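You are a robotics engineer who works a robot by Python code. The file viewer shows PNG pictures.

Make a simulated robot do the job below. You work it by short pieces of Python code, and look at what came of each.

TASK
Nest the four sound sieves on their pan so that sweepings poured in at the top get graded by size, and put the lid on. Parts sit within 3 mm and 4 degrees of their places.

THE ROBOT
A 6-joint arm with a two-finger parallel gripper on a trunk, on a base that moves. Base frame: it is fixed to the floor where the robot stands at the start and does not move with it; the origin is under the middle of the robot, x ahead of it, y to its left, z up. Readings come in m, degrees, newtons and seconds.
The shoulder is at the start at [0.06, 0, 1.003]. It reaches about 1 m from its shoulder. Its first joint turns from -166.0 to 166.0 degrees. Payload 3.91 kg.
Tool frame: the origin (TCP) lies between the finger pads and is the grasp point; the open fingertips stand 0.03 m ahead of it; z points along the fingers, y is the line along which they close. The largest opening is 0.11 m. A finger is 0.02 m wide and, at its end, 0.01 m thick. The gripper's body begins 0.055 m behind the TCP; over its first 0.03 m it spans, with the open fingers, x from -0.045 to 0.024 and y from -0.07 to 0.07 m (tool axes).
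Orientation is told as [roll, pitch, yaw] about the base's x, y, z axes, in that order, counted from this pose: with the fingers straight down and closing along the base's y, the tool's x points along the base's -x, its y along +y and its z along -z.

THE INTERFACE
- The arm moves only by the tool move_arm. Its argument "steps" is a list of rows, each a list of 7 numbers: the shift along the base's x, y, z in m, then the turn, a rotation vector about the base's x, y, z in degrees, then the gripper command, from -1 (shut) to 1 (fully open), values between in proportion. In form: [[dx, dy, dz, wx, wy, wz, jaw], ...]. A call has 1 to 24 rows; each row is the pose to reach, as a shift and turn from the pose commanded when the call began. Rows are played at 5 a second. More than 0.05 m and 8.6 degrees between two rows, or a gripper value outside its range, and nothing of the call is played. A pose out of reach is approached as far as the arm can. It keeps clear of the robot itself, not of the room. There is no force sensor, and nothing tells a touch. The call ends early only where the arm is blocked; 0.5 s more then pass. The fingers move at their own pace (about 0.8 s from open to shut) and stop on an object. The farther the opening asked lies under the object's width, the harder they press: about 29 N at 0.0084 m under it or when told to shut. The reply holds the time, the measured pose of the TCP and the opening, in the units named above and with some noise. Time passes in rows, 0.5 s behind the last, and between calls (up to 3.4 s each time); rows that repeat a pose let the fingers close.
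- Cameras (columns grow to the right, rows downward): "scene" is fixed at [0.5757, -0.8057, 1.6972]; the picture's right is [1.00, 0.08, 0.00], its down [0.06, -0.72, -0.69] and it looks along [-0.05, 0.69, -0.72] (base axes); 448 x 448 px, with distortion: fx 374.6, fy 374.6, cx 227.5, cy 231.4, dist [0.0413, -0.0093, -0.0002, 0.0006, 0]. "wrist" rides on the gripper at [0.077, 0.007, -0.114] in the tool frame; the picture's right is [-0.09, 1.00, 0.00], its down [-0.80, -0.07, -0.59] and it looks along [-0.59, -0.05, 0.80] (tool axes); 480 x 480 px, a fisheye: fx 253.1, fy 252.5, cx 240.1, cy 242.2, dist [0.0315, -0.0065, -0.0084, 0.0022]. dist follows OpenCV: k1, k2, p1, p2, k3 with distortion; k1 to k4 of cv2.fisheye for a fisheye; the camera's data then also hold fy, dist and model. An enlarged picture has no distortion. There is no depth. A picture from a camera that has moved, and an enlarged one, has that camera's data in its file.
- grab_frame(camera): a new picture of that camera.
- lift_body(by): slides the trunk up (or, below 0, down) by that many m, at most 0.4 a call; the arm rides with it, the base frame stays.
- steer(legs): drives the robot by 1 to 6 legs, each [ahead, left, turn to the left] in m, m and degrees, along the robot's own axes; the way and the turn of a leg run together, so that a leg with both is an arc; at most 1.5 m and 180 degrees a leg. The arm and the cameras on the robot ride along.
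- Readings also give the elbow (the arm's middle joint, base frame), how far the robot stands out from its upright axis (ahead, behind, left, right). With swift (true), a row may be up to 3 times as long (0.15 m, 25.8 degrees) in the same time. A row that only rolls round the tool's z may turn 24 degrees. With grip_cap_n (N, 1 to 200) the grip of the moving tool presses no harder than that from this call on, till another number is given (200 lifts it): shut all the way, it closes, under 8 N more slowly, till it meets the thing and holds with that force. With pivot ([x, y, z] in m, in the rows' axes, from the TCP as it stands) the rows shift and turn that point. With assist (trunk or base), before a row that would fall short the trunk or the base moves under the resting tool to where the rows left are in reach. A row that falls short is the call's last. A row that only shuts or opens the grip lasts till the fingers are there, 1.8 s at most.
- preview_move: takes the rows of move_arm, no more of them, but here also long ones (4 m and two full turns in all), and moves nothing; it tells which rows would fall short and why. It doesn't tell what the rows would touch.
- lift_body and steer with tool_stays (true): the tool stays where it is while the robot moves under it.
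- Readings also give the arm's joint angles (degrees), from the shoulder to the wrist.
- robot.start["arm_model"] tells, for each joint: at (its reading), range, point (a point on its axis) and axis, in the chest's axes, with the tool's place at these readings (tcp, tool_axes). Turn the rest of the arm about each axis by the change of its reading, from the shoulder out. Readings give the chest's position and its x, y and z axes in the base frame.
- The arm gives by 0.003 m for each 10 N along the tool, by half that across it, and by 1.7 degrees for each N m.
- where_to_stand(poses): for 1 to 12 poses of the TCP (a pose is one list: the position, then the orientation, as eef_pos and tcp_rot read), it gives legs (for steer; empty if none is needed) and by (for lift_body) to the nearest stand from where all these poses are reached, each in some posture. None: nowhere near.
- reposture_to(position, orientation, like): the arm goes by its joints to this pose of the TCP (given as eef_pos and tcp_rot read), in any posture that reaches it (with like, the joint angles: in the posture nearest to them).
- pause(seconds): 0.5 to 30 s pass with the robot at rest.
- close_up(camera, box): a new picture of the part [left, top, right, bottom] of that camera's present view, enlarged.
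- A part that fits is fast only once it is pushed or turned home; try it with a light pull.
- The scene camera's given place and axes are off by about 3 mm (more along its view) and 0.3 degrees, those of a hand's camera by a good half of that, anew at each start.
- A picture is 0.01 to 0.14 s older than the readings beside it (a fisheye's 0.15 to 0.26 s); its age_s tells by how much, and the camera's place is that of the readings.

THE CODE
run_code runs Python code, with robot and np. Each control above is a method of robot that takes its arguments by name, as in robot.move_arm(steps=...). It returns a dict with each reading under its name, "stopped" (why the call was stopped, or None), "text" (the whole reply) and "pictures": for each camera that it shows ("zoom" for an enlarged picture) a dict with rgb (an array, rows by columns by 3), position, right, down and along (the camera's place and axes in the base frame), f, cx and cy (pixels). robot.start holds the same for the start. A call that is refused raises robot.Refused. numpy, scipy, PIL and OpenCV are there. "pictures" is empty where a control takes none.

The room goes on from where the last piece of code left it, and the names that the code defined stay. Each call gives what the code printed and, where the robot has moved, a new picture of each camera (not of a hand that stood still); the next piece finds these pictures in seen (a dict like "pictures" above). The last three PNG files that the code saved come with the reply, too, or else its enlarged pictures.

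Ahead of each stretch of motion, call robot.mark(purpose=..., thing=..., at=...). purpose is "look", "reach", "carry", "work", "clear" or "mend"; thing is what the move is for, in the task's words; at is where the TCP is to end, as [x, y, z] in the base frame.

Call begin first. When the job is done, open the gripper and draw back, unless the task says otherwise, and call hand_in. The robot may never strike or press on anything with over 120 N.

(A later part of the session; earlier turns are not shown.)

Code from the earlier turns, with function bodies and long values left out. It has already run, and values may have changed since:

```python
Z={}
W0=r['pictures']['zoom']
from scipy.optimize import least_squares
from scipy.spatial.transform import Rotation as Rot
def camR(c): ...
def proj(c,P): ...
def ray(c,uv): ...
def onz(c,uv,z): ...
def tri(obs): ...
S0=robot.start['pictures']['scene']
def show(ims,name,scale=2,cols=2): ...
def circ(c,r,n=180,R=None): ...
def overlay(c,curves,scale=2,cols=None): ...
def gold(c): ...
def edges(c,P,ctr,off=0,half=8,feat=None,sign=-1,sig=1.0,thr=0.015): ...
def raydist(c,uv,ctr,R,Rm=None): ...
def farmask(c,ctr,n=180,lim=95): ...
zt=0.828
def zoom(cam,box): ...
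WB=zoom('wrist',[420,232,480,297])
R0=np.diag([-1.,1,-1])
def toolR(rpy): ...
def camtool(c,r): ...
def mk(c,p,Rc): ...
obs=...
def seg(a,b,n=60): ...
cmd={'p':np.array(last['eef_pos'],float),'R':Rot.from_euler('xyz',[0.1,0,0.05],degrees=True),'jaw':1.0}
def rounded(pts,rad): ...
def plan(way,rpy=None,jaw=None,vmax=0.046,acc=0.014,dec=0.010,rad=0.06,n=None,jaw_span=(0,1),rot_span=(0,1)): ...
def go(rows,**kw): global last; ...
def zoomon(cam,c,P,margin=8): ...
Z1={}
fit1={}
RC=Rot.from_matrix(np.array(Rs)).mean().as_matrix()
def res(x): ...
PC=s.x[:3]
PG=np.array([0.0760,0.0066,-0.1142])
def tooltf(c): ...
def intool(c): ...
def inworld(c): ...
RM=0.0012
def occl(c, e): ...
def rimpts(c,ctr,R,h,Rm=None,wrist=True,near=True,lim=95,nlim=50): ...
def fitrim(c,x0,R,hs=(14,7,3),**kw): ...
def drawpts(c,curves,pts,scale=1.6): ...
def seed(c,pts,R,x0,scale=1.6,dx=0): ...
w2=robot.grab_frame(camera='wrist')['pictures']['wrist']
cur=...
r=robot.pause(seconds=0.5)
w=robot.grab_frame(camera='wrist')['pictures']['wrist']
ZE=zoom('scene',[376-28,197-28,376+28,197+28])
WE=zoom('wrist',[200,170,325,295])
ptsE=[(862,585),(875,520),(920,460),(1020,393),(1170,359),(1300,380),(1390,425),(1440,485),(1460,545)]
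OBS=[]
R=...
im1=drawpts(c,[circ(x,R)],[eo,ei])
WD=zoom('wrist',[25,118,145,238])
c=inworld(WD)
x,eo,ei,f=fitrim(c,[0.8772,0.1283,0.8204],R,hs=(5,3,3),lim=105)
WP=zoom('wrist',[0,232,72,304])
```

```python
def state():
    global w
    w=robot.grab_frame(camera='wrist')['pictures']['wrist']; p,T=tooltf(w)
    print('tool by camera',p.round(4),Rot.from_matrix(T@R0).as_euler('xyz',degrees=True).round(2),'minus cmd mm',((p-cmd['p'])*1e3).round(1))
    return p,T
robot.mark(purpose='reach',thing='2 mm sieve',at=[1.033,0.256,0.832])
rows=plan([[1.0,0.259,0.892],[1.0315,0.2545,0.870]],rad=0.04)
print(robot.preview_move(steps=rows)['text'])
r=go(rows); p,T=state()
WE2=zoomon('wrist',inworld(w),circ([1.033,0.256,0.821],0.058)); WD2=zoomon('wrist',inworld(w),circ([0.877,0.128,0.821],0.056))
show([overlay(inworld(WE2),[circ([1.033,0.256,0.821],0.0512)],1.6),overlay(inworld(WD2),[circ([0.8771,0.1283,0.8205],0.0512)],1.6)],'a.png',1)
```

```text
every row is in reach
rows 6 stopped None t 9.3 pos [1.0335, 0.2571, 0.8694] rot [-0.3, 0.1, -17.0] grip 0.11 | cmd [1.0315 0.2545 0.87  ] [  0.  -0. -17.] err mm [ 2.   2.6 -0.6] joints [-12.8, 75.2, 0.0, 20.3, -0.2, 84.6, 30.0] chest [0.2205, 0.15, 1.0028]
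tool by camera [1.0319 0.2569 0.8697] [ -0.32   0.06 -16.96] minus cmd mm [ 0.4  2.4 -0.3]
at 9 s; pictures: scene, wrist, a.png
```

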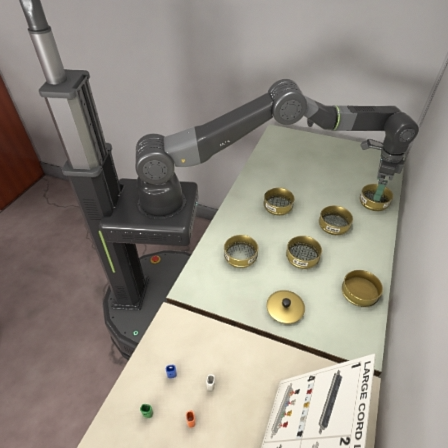

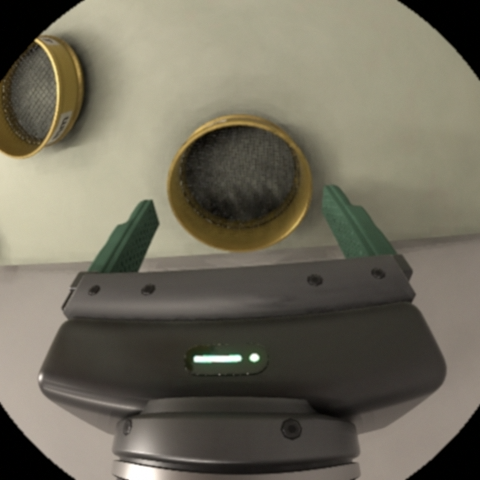

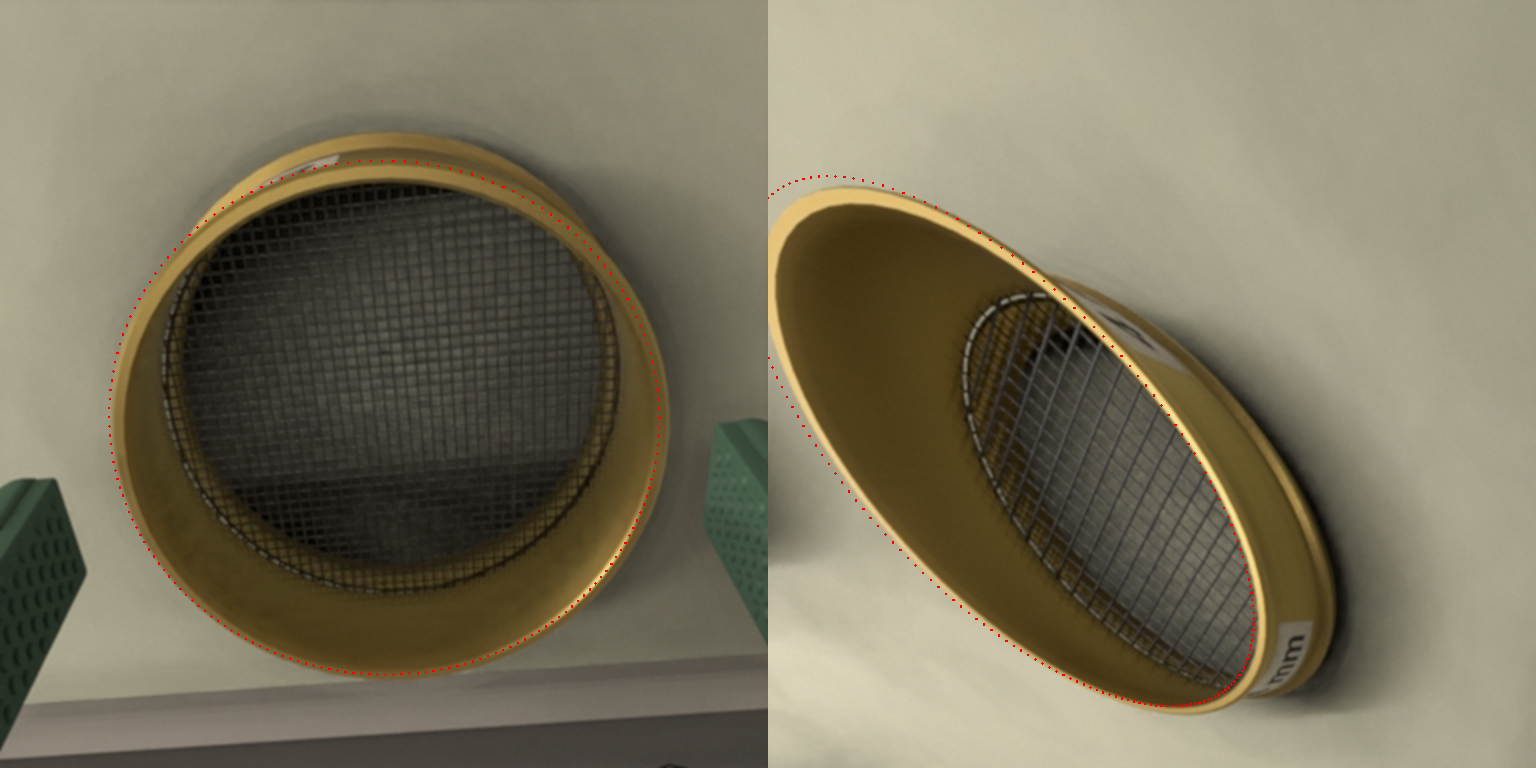

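```python
R=0.0512
c=inworld(WE2); x,eo,ei,f=fitrim(c,[1.0345,0.2565,0.819],R,hs=(6,4,3,3),lim=110); print(x.round(4),len(eo),len(ei),np.std(f).round(3)); oE2=('E',WE2,eo,ei); im1=drawpts(c,[circ(x,R)],[eo,ei])
c=inworld(WD2); x0,sd=seed(c,[(772,260),(850,193),(960,225),(1090,315),(1200,450),(1260,600),(1240,695),(1180,711),(1050,660),(890,530),(800,390)],R,[0.877,0.128,0.82],dx=768)
x,eo,ei,f=fitrim(c,x0,R,hs=(4,3,3),lim=100); print(x.round(4),len(eo),len(ei),np.std(f).round(3)); oD2=('D',WD2,eo,ei); im2=drawpts(c,[circ(x,R)],[eo,ei])
show([im1,im2],'a.png',1)
oB=[]
for cc,x0 in ((W0,[0.7008,0.2200,0.8136]),(WB,[0.68805,0.2070,0.8191])):
    c=inworld(cc); x0=cc['position']+(np.array(x0)-cc['position'])*0.99
    x,eo,ei,f=fitrim(c,x0,R,hs=(5,3,3),lim=100); print('B',x.round(4),len(eo),len(ei),np.std(f).round(3)); oB.append(('B',cc,eo,ei))
ALL=OBS+[oE2,oD2]+oB
def camadj(c,dr,pc):
    p,T=tooltf(c); Rn=RC@Rot.from_rotvec(dr,degrees=True).as_matrix().T
    return mk(c,p+T@pc,Rn@T.T)
def bundle(x,ALL):
    R,z=x[0],x[1]; dr=x[2:5]; pc=x[5:8]; pos={k:x[8+2*i:10+2*i] for i,k in enumerate('BDE')}
    o=[]
    for k,c,eo,ei in ALL:
        cc=camadj(c,dr,pc); ctr=np.r_[pos[k],z]; d=np.linalg.norm(ctr-cc['position'])
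        rr=np.r_[raydist(cc,eo,ctr,R)-RM if len(eo)>5 else [],raydist(cc,ei,ctr,R)+RM]*1e3
        o+=list(rr/(0.1+d*0.5)/np.sqrt(len(rr))*2)
    Rn=RC@Rot.from_rotvec(dr,degrees=True).as_matrix().T
    for c,uv,P in obs:
        P=np.array(P); P[0]=np.sign(P[0])*0.0095
        o+=list((proj(mk(c,pc,Rn),P)[0]-((np.array(uv)+.5)/1.6-.5))/1.2)
    o+=list(dr/0.2)+list((pc-PG)/0.002)
    return np.array(o)
for sel in (ALL,ALL[:4]):
    s=least_squares(bundle,np.r_[0.0512,0.821,0,0,0,PC,0.688,0.207,0.877,0.128,1.034,0.256],args=(sel,),x_scale=np.r_[.001,.001,.1,.1,.1,[.001]*9]); print(s.x.round(4),s.cost)
```

```text
[1.0349 0.2562 0.8185] 94 44 0.102
[0.8774 0.1255 0.8147] 71 50 0.332
B [0.6884 0.2062 0.8194] 100 50 0.306
B [0.6832 0.2002 0.8226] 100 47 0.257
[ 0.0515  0.8163 -0.2209  0.7033 -0.2031  0.0733  0.007  -0.1136  0.6841
  0.2088  0.8776  0.1255  1.0356  0.2559] 56.579132958681534
[ 5.15000e-02  8.16400e-01 -8.70000e-02  9.72500e-01 -1.20100e-01
  7.26000e-02  7.50000e-03 -1.14000e-01  1.77314e+01  4.14000e-02
  8.77100e-01  1.25200e-01  1.03520e+00  2.55900e-01] 44.764707530886184
at 9 s; pictures: a.png
```

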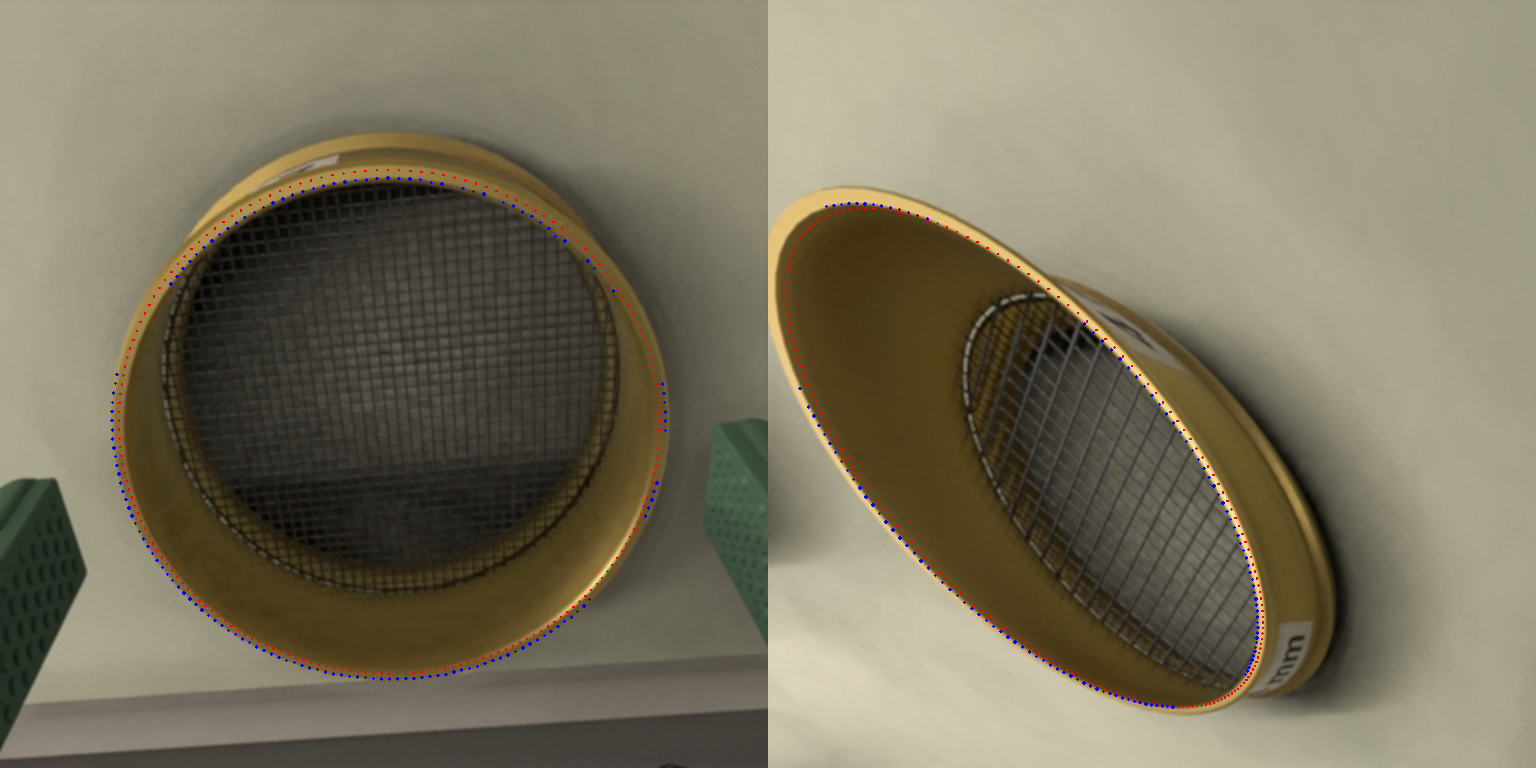

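```python
rm=0.0006
RO,RI=0.0528,0.0498   # outer and inner radius of the rim; z is the rim's top
def rimres(c,eo,ei,x,Rm=None,Ro=None,Ri=None):
    Ro=Ro or RO; Ri=Ri or RI
    ctr=np.array(x)-(np.array([0,0,rm]) if Rm is None else Rm@np.array([0,0,rm]))
    return np.r_[raydist(c,eo,ctr,Ro-rm,Rm)-rm if len(eo) else [],raydist(c,ei,ctr,Ri+rm,Rm)+rm if len(ei) else []]*1e3
def rimpts(c,x,h,Rm=None,wrist=True,near=True,lim=100,nlim=50):
    im=c['rgb'].astype(float); F=(im[...,0]-im[...,2])/255.; Rd=im[...,0]/255.
    ctr=np.array(x)-[0,0,rm]; px=c['f']*rm/np.dot(ctr-c['position'],c['along'])
    e,ok,g=edges(c,circ(ctr,RO-rm,R=Rm),ctr,off=px,half=h,feat=F,sign=-1,thr=0.01); ok&=farmask(c,ctr,lim=lim)
    e2,ok2,g=edges(c,circ(ctr,RI+rm,R=Rm),ctr,off=-px,half=h,feat=Rd,sign=1); ok2&=~farmask(c,ctr,lim=180-nlim)
    if wrist: ok&=~occl(c,e); ok2&=~occl(c,e2)
    if not near: ok2[:]=False
    return e[ok],e2[ok2]
def fitrim(c,x0,hs=(8,5,3),**kw):
    x=np.array(x0,float)
    for h in hs:
        eo,ei=rimpts(c,x,h,**kw)
        s=least_squares(lambda x:rimres(c,eo,ei,x),x,loss='soft_l1',f_scale=0.1); x=s.x
    return x,eo,ei,s.fun
ALL=[];ims=[]
for k,cc,x0 in [('E',WE,[1.0335,0.2561,0.821]),('D',WD,[0.8771,0.1283,0.8215]),('E',WE2,[1.0349,0.2563,0.820]),('D',WD2,[0.8774,0.127,0.819]),('B',W0,[0.6884,0.2062,0.8204]),('B',WB,[0.6832,0.2002,0.8236])]:
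    c=inworld(cc); x,eo,ei,f=fitrim(c,x0,hs=(8,6,4),lim=115 if cc is WE else 100); print(k,x.round(4),len(eo),len(ei),np.std(f).round(3)); ALL.append((k,cc,eo,ei)); ims.append(drawpts(c,[circ(x,RO),circ(x,RI)],[eo,ei]))
show(ims[2:4],'a.png',1)
def bundle(x,ALL):
    Ro,Ri,z=x[:3]; dr=x[3:6]; pc=x[6:9]; pos={k:x[9+2*i:11+2*i] for i,k in enumerate('BDE')}
    o=[]
    for k,c,eo,ei in ALL:
        cc=camadj(c,dr,pc); ctr=np.r_[pos[k],z]; d=np.linalg.norm(ctr-cc['position'])
        rr=rimres(cc,eo,ei,ctr,Ro=Ro,Ri=Ri); rr=np.sign(rr)*np.sqrt(2*(np.sqrt(1+(rr/.3)**2)-1))*.3
        o+=list(rr/(0.1+d*0.5)/np.sqrt(len(rr))*2)
    Rn=RC@Rot.from_rotvec(dr,degrees=True).as_matrix().T
    for c,uv,P in obs:
        P=np.array(P); P[0]=np.sign(P[0])*0.0095
        o+=list((proj(mk(c,pc,Rn),P)[0]-((np.array(uv)+.5)/1.6-.5))/1.2)
    o+=list(dr/0.2)+list((pc-PG)/0.002)+list((pos['B']-[0.684,0.207])/0.05)
    return np.array(o)
np.set_printoptions(suppress=True,linewidth=160)
for sel in (ALL,ALL[:4]):
    s=least_squares(bundle,np.r_[RO,RI,0.821,0,0,0,PC,0.688,0.207,0.877,0.128,1.034,0.256],args=(sel,),x_scale=np.r_[.001,.001,.001,.1,.1,.1,[.001]*9]); print(s.x.round(4),s.cost)
```

```text
E [1.0269 0.2564 0.8306] 2 47 0.293
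D [0.877  0.1281 0.8207] 100 50 0.113
E [1.0348 0.2563 0.8189] 90 49 0.193
D [0.8787 0.1279 0.8187] 87 50 0.133
B [0.6911 0.209  0.8188] 100 50 0.163
B [0.6861 0.2039 0.8208] 100 49 0.25
[ 0.053   0.0503  0.8175 -0.1811  0.4344 -0.1624  0.0739  0.0072 -0.1133  0.6864  0.2096  0.8776  0.1257  1.0354  0.2559] 24.48229641146748
[ 0.0531  0.0504  0.8174 -0.2245  0.4257 -0.1818  0.074   0.007  -0.1133  0.684   0.207   0.8777  0.1256  1.0355  0.2559] 22.751408065190155
at 9 s; pictures: a.png
```

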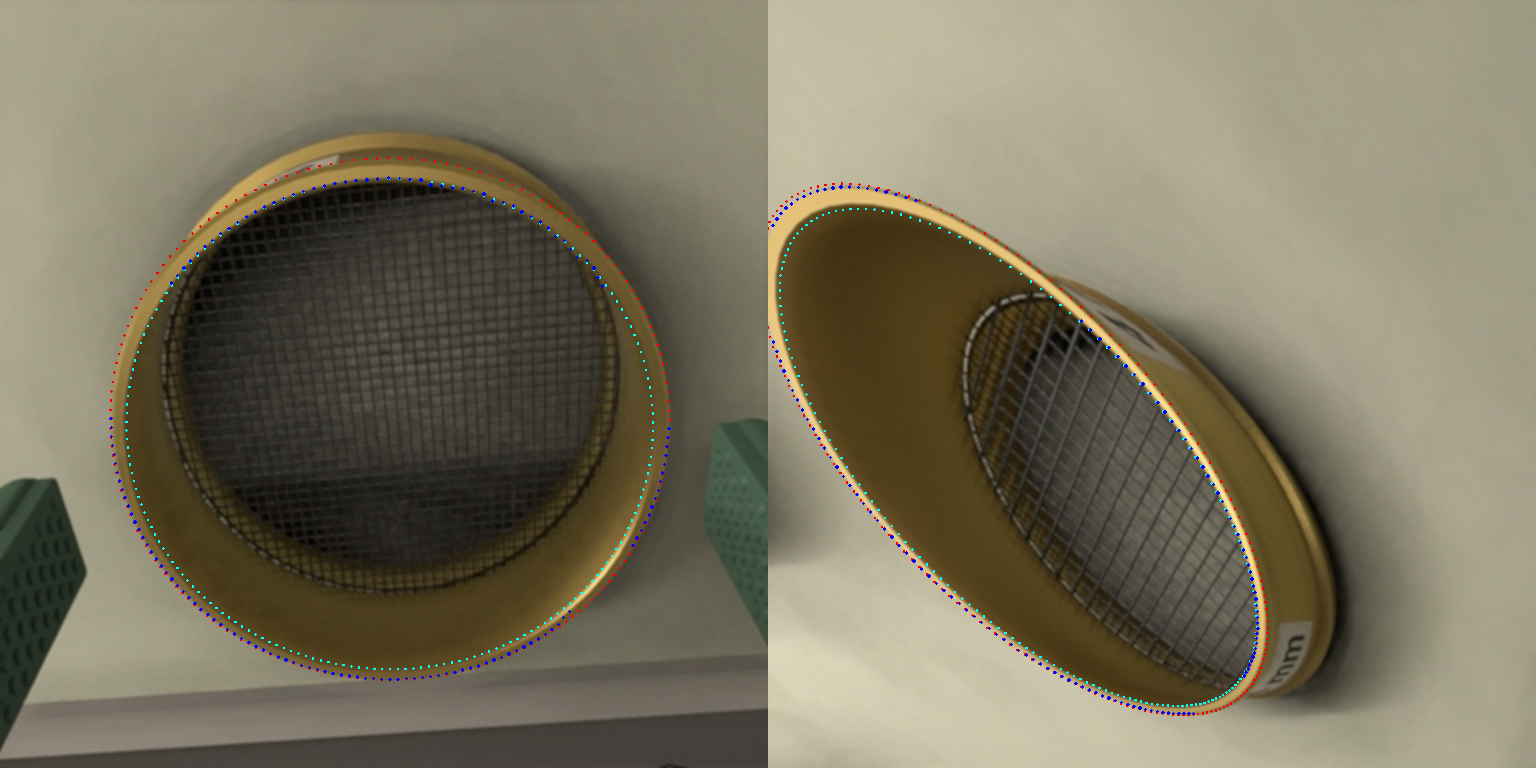

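```python
RO,RI=0.0529,0.0502
PC=np.array([0.0745,0.0076,-0.1129]); DR=np.array([-0.08,0.2,-0.08])
RCn=RC@Rot.from_rotvec(DR,degrees=True).as_matrix().T
# refit the position on the pads for this orientation
s=least_squares(lambda pc:np.concatenate([proj(mk(c,pc,RCn),np.array([np.sign(P[0])*0.0095,P[1],P[2]]))[0]-((np.array(uv)+.5)/1.6-.5) for c,uv,P in obs]),PC); PC=s.x; print(PC,s.fun.round(2))
def intool(c): return mk(c,PC,RCn)
def inworld(c):
    p,T=tooltf(c); return mk(c,p+T@PC,RCn@T.T)
xE,eo,ei,f=fitrim(inworld(WE2),[1.035,0.2561,0.8185],hs=(5,4,3)); print(xE,np.std(f))
tip=p+T@[0,0,0.03]; d=xE-tip; print('tool-frame offset',(d*[1,1,0])@T)
tgt=cmd['p']+np.r_[d[:2],(xE[2]+0.012)-p[2]]; print(tgt)
robot.mark(purpose='reach',thing='2 mm sieve',at=[float(v) for v in np.r_[xE[:2],xE[2]+0.012].round(4)])
rows=plan([np.r_[tgt[:2],cmd['p'][2]-0.012],tgt],rad=0.008,vmax=0.012,acc=0.008,dec=0.005); print(np.array(rows)[:,:3])
r=go(rows); p,T=state()
G=zoomon('wrist',inworld(w),circ(xE,0.06))
x,eo,ei,f=fitrim(inworld(G),xE,hs=(8,5,3)); print(x,np.std(f),'in tool',(x-p)@T)
show([drawpts(inworld(G),[circ(x,RO)],[eo,ei],2)],'a.png',1)
```

```text
[ 0.07448267  0.0075724  -0.11292034] [ 0.73 -0.21 -0.9  -1.19 -0.2  -0.03  0.33  1.42]
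[1.03519923 0.25619548 0.81807352] 0.11645775680406159
tool-frame offset [-0.00344156  0.00042832 -0.00000617]
[1.03491683 0.25390576 0.83041782]
[[ 0.00087 -0.00015 -0.00307]
 [ 0.00283 -0.00049 -0.01183]
 [ 0.00342 -0.00059 -0.02226]
 [ 0.00342 -0.00059 -0.03174]
 [ 0.00342 -0.00059 -0.03756]
 [ 0.00342 -0.00059 -0.03958]]
rows 6 stopped None t 10.9 pos [1.0371, 0.2548, 0.8298] rot [-0.2, 0.1, -17.1] grip 0.11 | cmd [1.0349 0.2539 0.8304] [  0.  -0. -17.] err mm [ 2.2  0.9 -0.6] joints [-12.7, 78.7, 0.0, 19.4, -0.2, 82.1, 29.9] chest [0.2205, 0.15, 1.0047]
tool by camera [1.0376 0.2549 0.8298] [ -0.35   0.12 -16.89] minus cmd mm [ 2.7  1.  -0.6]
[1.03606947 0.25441263 0.81853485] 0.18633788313865737 in tool [ 0.0012667  -0.00084725  0.01125353]
at 11 s; pictures: scene, wrist, a.png
```

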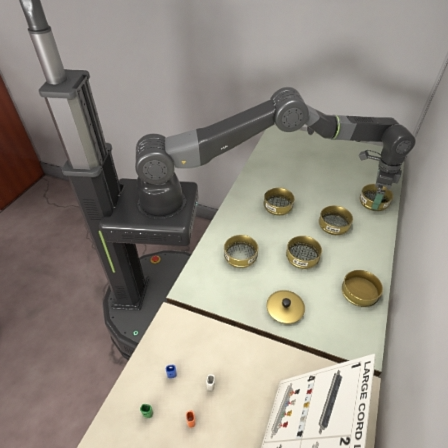

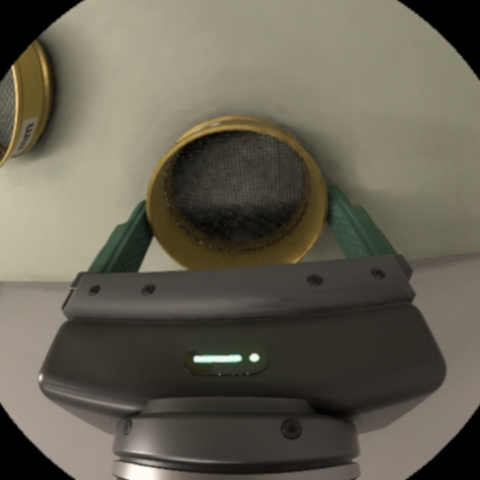

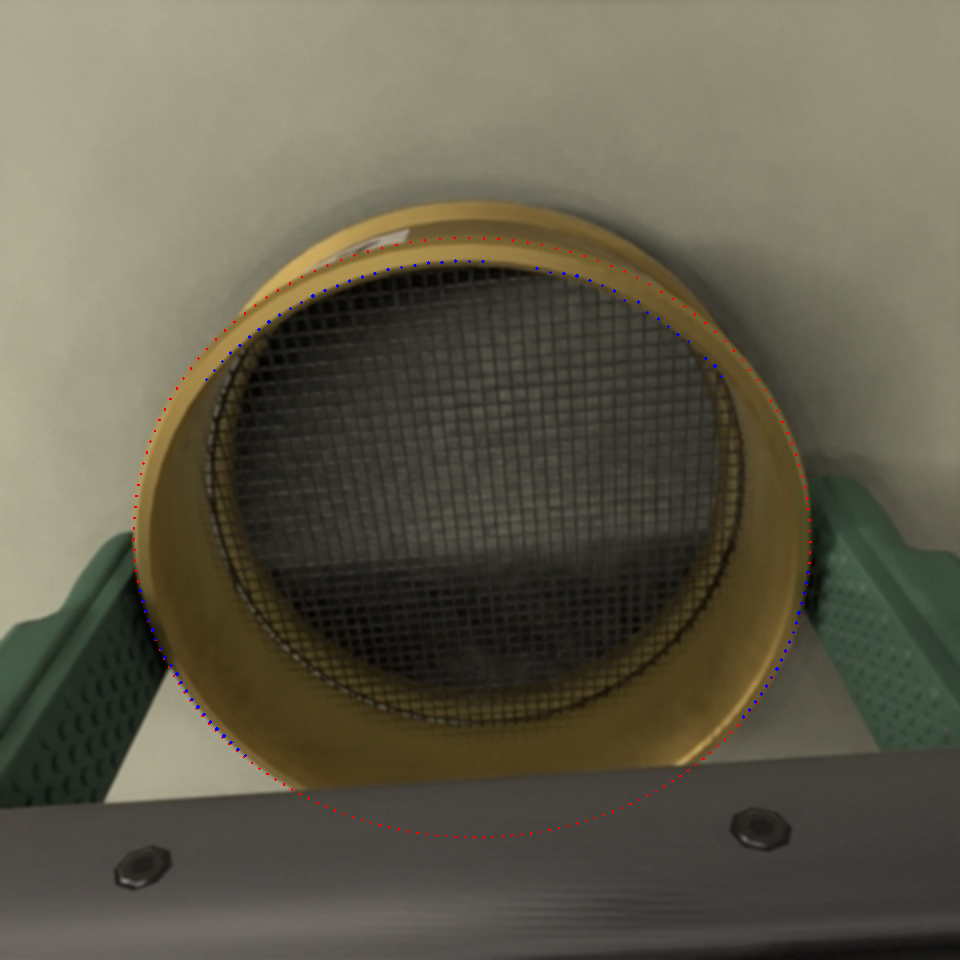

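```python
# correct the scene camera on B, D, E as seen by the hand camera
known={'B':[0.6864,0.2090,0.818],'D':[0.8776,0.1260,0.818],'E':[1.0356,0.2553,0.818]}
SP={}
for k in ['A','B','C','D','E','pan']:
    c=ZE if k=='E' else Z[k]
    x,eo,ei,f=fitrim(c,np.r_[fit1[k][:2],zt+0.0008],hs=(4,3),wrist=False,near=k!='pan'); SP[k]=(c,eo,ei); print(k,x.round(4),len(eo),len(ei),np.std(f).round(3))
def scadj(c,x): return mk(c,c['position']+x[:3],camR(c)@Rot.from_rotvec(x[3:6],degrees=True).as_matrix().T)
def rs(x):
    o=[]
    for k,P in known.items():
        o+=list((proj(scadj(S0,x),np.array(P))-proj(S0,np.r_[fit1[k][:2],zt+0.0008]))[0]/0.25)
    return np.r_[o,x[:3]/0.003,x[3:]/0.3]
s=least_squares(rs,np.zeros(6)); SX=s.x; print(SX.round(4),s.fun.round(2))
def sc(c): return scadj(c,SX)
PW={}
for k in SP:
    c,eo,ei=SP[k]; c=sc(c)
    s=least_squares(lambda x:rimres(c,eo,ei,x),onz(sc(S0),proj(S0,np.r_[fit1[k][:2],zt+0.0008]),0.818)[0],loss='soft_l1',f_scale=0.1); 
    s2=least_squares(lambda x:rimres(c,eo,ei,np.r_[x,0.818]),s.x[:2],loss='soft_l1',f_scale=0.1); PW[k]=np.r_[s2.x,0.818]
    print(k,s.x.round(4),s2.x.round(4))
c=inworld(WP)
ptsP=[(770,305),(850,335),(960,400),(1050,470),(1090,530),(1065,575),(990,586),(880,572),(775,545)]
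x0,sd=seed(c,ptsP,0.0515,[0.915,-0.149,0.812],dx=768); print('pan by hand camera',x0,sd)
cs=sc(Z['pan']); print(tri([(c,proj(c,x0)),(cs,proj(cs,PW['pan']))]))
ims=[]
for k in ['C','D']:
    P=PW[k]; ims.append(overlay(sc(Z[k]),[circ(P,RO),circ(P-[0,0,0.031],0.054),circ(P-[0,0,0.041],0.0488)],2))
show(ims,'a.png',1)
```

```text
A [ 0.5567 -0.0371  0.8282] 100 31 0.135
B [0.678  0.2068 0.8286] 100 38 0.26
C [ 0.7514 -0.0259  0.8286] 100 45 0.097
D [0.8666 0.1256 0.8287] 100 39 0.226
E [1.0229 0.2546 0.829 ] 100 50 0.305
pan [ 0.9096 -0.1442  0.821 ] 100 0 0.077
[ 0.0011 -0.002   0.0004 -0.2476 -0.086  -0.331 ] [-0.87 -0.38  0.79  0.24  0.12  0.25  0.37 -0.68  0.14 -0.83 -0.29 -1.1 ]
A [ 0.5635 -0.0417  0.8239] [ 0.5634 -0.0361]
B [0.6865 0.2022 0.8233] [0.6871 0.2085]
C [ 0.7587 -0.0314  0.8245] [ 0.7601 -0.0254]
D [0.8749 0.1195 0.8242] [0.877  0.1263]
E [1.0323 0.2481 0.824 ] [1.0355 0.2553]
pan [ 0.9157 -0.1524  0.8194] [ 0.9163 -0.1512]
pan by hand camera [ 0.92110137 -0.15036623  0.81006121] 0.7487936116616108
(array([ 0.91973562, -0.14622398,  0.8115782 ]), [np.float64(0.0008933637780984008), np.float64(0.0008933637780980714)])
at 11 s; pictures: a.png
```

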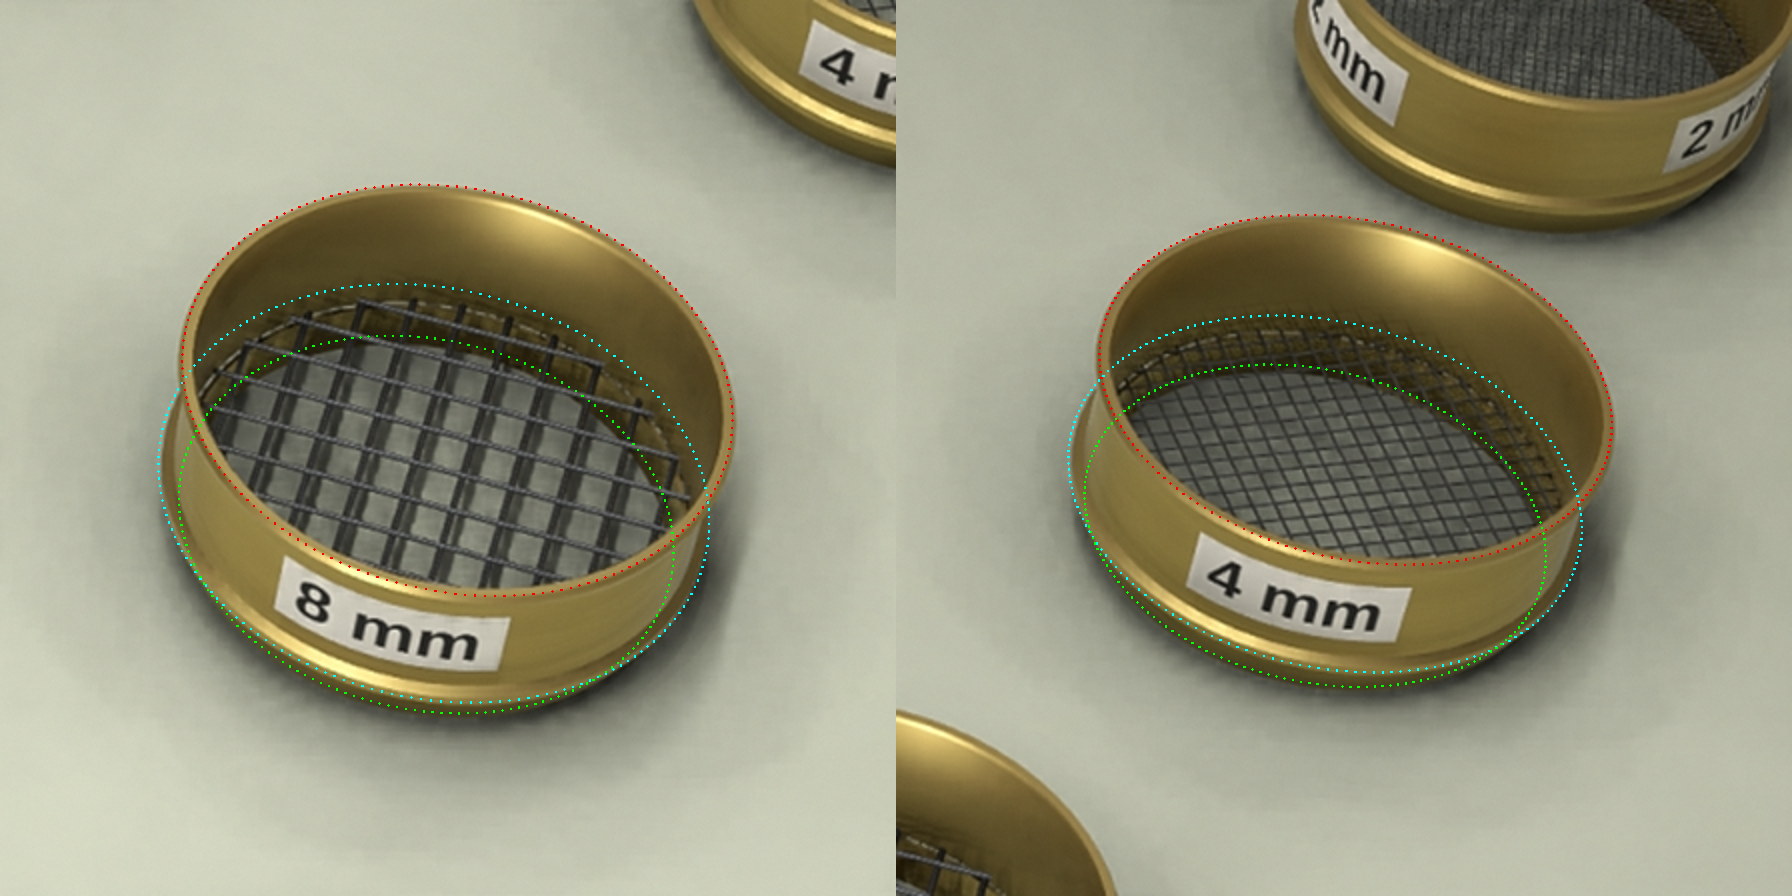

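```python
r=go([[0,0,0,0,0,0,-1.0]]); p,T=state()
G=zoomon('wrist',inworld(w),circ(xE,0.06))
x,eo,ei,f=fitrim(inworld(G),x,hs=(8,5,3)); print(x,np.std(f),'in tool',(x-p)@T)
show([drawpts(inworld(G),[circ(x,RO)],[eo,ei],2)],'a.png',1)
```

```text
rows 1 stopped None t 12.0 pos [1.0372, 0.255, 0.8315] rot [-0.2, 0.0, -17.0] grip 0.1061 | cmd [1.0349 0.2539 0.8304] [  0.  -0. -17.] err mm [2.3 1.1 1.1] joints [-12.7, 78.3, 0.0, 20.1, -0.3, 81.4, 29.9] chest [0.2205, 0.15, 1.0047]
tool by camera [1.0361 0.2557 0.8306] [ -0.3   -0.14 -16.89] minus cmd mm [1.2 1.7 0.2]
[ 0.90960567 -0.14419802  0.82099466] nan in tool [ 0.00492041 -0.41929579  0.01182772]
at 12 s; pictures: scene, wrist, a.png
```

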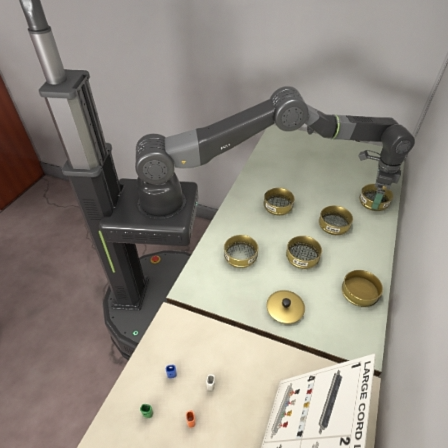

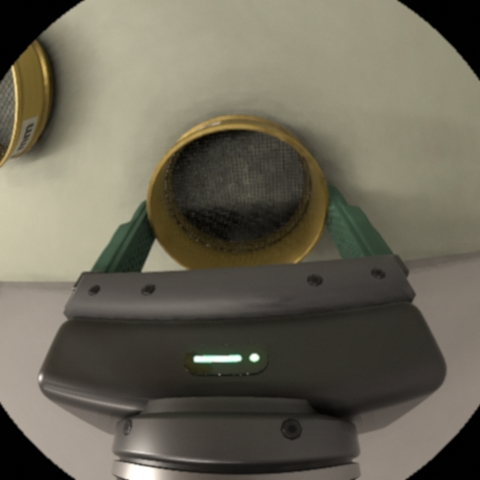

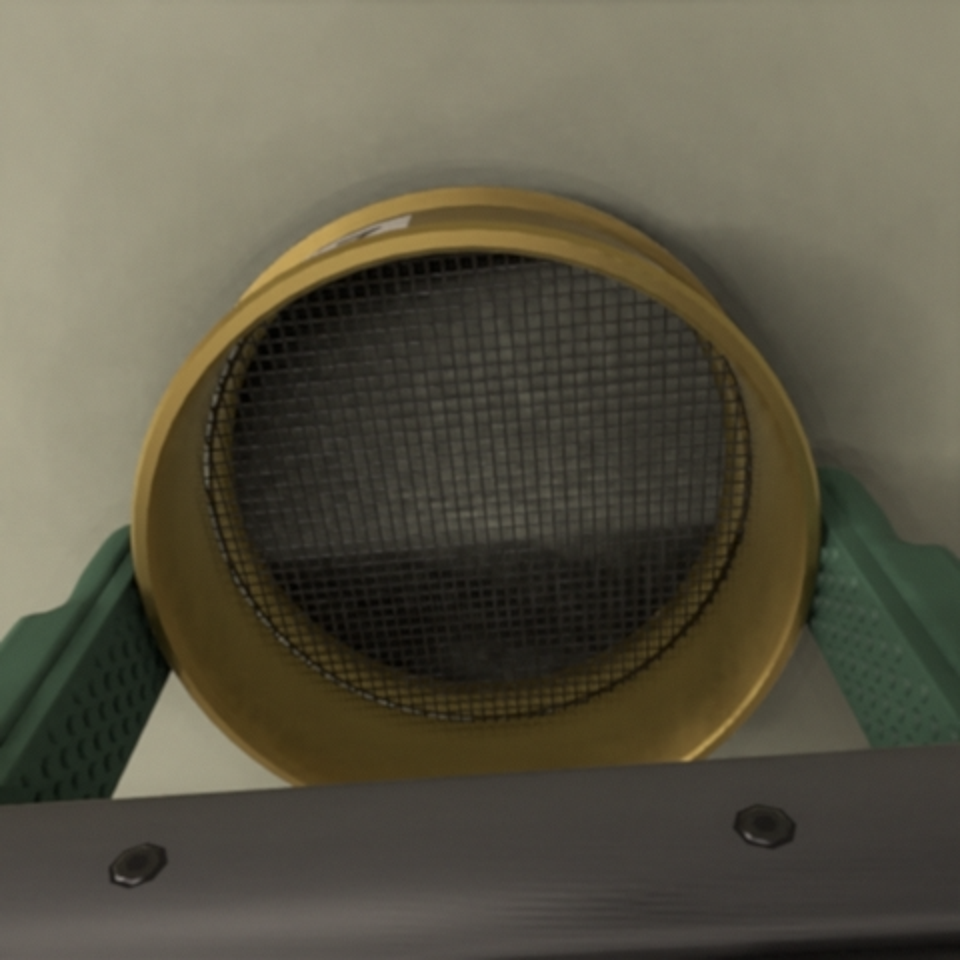

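```python
x,eo,ei,f=fitrim(inworld(G),[1.0355,0.2555,0.8185],hs=(8,5,3)); print(x,np.std(f),'in tool',(x-p)@T)
robot.mark(purpose='carry',thing='2 mm sieve',at=[0.920,-0.146,0.854])
p0=cmd['p'].copy()
rows=plan([p0+[-0.002,0,0.075],[0.919,-0.1475,0.915],[0.919,-0.1475,0.881]],rad=[0.05,0.05],acc=0.010,dec=0.008)
pv=robot.preview_move(steps=rows); print(len(rows),pv['text'])
if 'every row is in reach' in pv['text']:
    r=go(rows); p,T=state()
    H=zoom('wrist',[135,90,340,295]); Hn=zoom('wrist',[180,95,295,170])
    SH=zoomon('scene',sc(S0),np.vstack([circ([0.919,-0.146,0.875],0.056),circ([0.919,-0.146,0.778],0.056)]),margin=3)
    show([H['rgb'],Hn['rgb']],'a.png',1.6); show([SH['rgb']],'b.png',2.2)
```

```text
[1.0343969  0.25577067 0.81991026] 0.17033172260346974 in tool [ 0.00168871 -0.0003241   0.01071012]
16 every row is in reach
rows 16 stopped None t 16.2 pos [0.9219, -0.1463, 0.8811] rot [-0.2, 0.2, -17.1] grip 0.1061 | cmd [ 0.919  -0.1475  0.881 ] [  0.  -0. -17.] err mm [2.9 1.2 0.1] joints [19.5, 65.0, 0.0, 40.1, -0.2, 74.9, -2.4] chest [0.2209, 0.1493, 1.0029]
tool by camera [ 0.921  -0.1453  0.8819] [ -0.17  -0.06 -16.83] minus cmd mm [2.  2.2 0.9]
at 16 s; pictures: scene, wrist, a.png, b.png
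```

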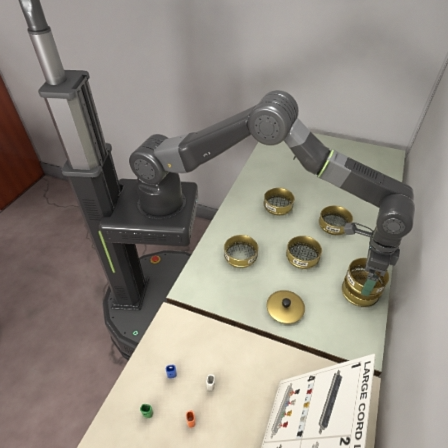

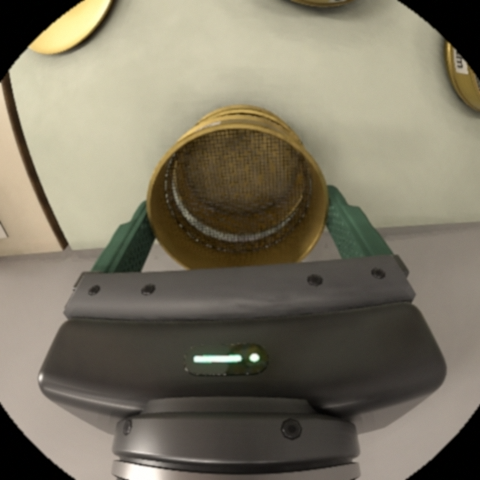

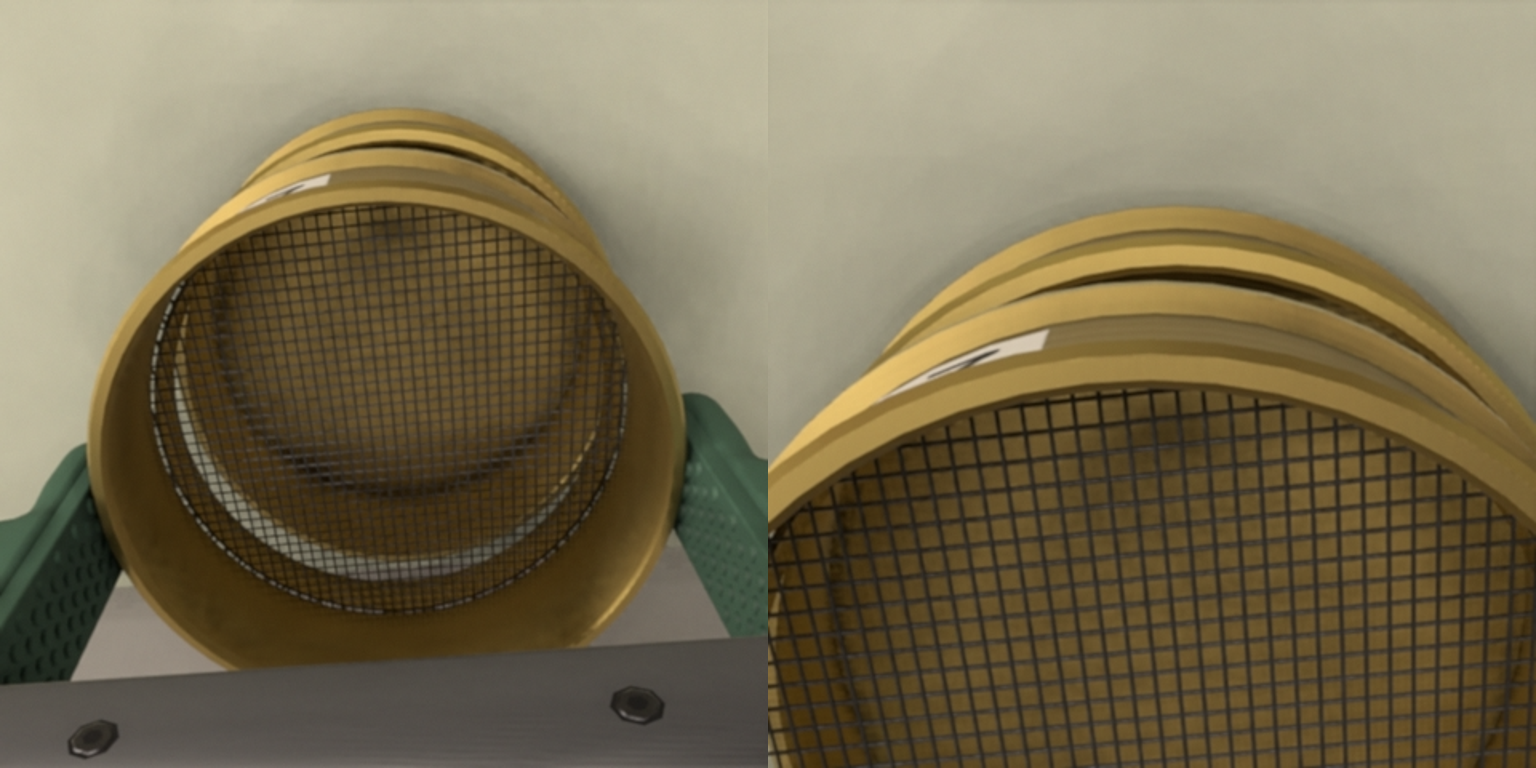

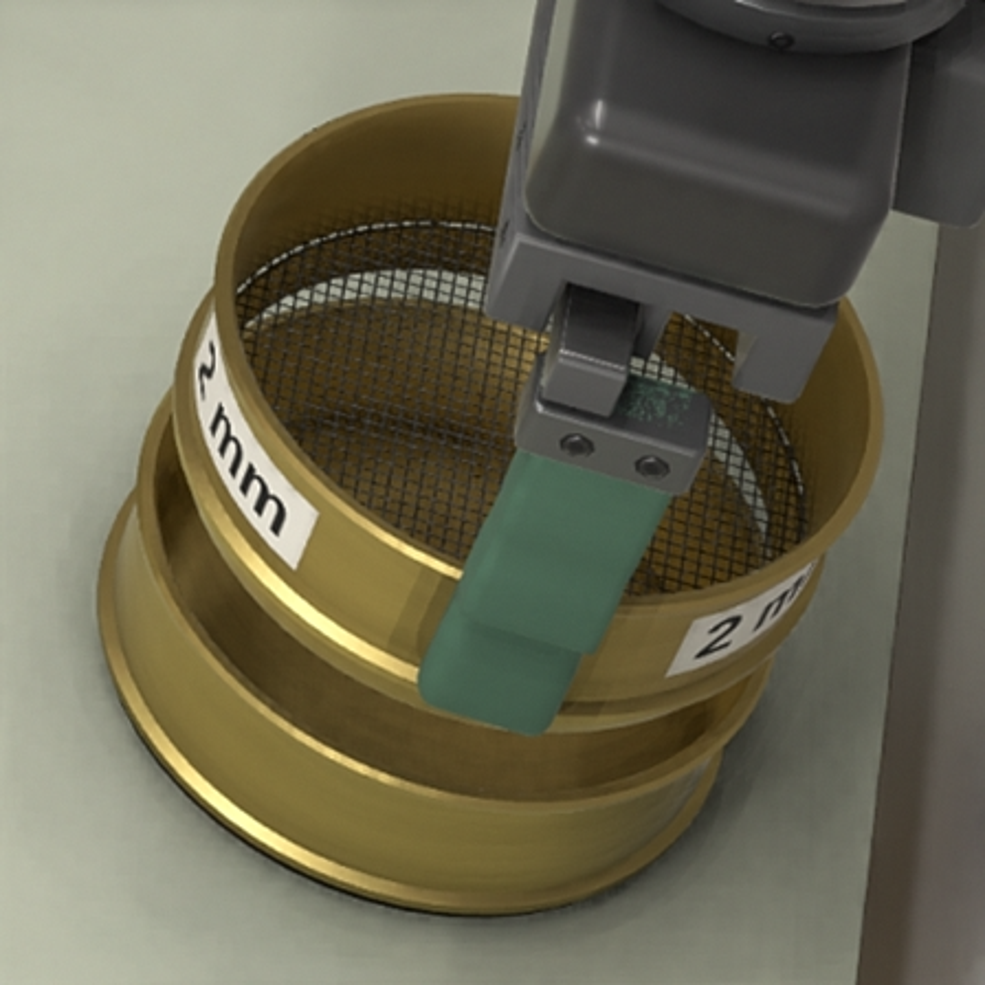

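```python
def arcmask(c,ctr,a0,a1,n=180):
    # angle measured from the side nearest the camera
    a=np.linspace(0,2*np.pi,n,endpoint=False); v=c['position'][:2]-np.array(ctr)[:2]; an=np.arctan2(v[1],v[0])
    d=np.degrees(np.abs((a-an+np.pi)%(2*np.pi)-np.pi)); return (d>=a0)&(d<=a1)
def feats(c):
    im=c['rgb'].astype(float)/255; return im[...,0]-im[...,2], im[...,0], im[...,2]
def getarc(c,ctr,R,a0,a1,feat,sign,h=4,sig=1.0,thr=0.008,off=0,Rm=None,n=360):
    e,ok,g=edges(c,circ(ctr,R,n,R=Rm),ctr,off=off,half=h,feat=feat,sign=sign,sig=sig,thr=thr); ok&=arcmask(c,ctr,a0,a1,n); return e[ok]
cH,cN,cS=inworld(H),inworld(Hn),sc(SH)
xs,eo,ei,f=fitrim(cH,p+T@[0.0017,-0.0003,0.0107],hs=(6,4,3),lim=115); print('held',xs,np.std(f),(xs-p)@T)
xp=np.array([0.9191,-0.1457,0.8107])
cur=[circ(xs,RO),circ(xs-[0,0,0.031],0.054),circ(xs-[0,0,0.042],0.047),circ(xp,RO),circ(xp,RI),circ(xp-[0,0,0.032],0.054)]
show([overlay(cH,cur,1.9),overlay(cN,cur,1.9)],'a.png',1); show([overlay(cS,cur,2.2)],'b.png',1)
```

```text
held [ 0.91915617 -0.1449453   0.87134194] 0.09598230204567862 [ 0.00182852 -0.00017239  0.01055804]
at 16 s; pictures: a.png, b.png
```

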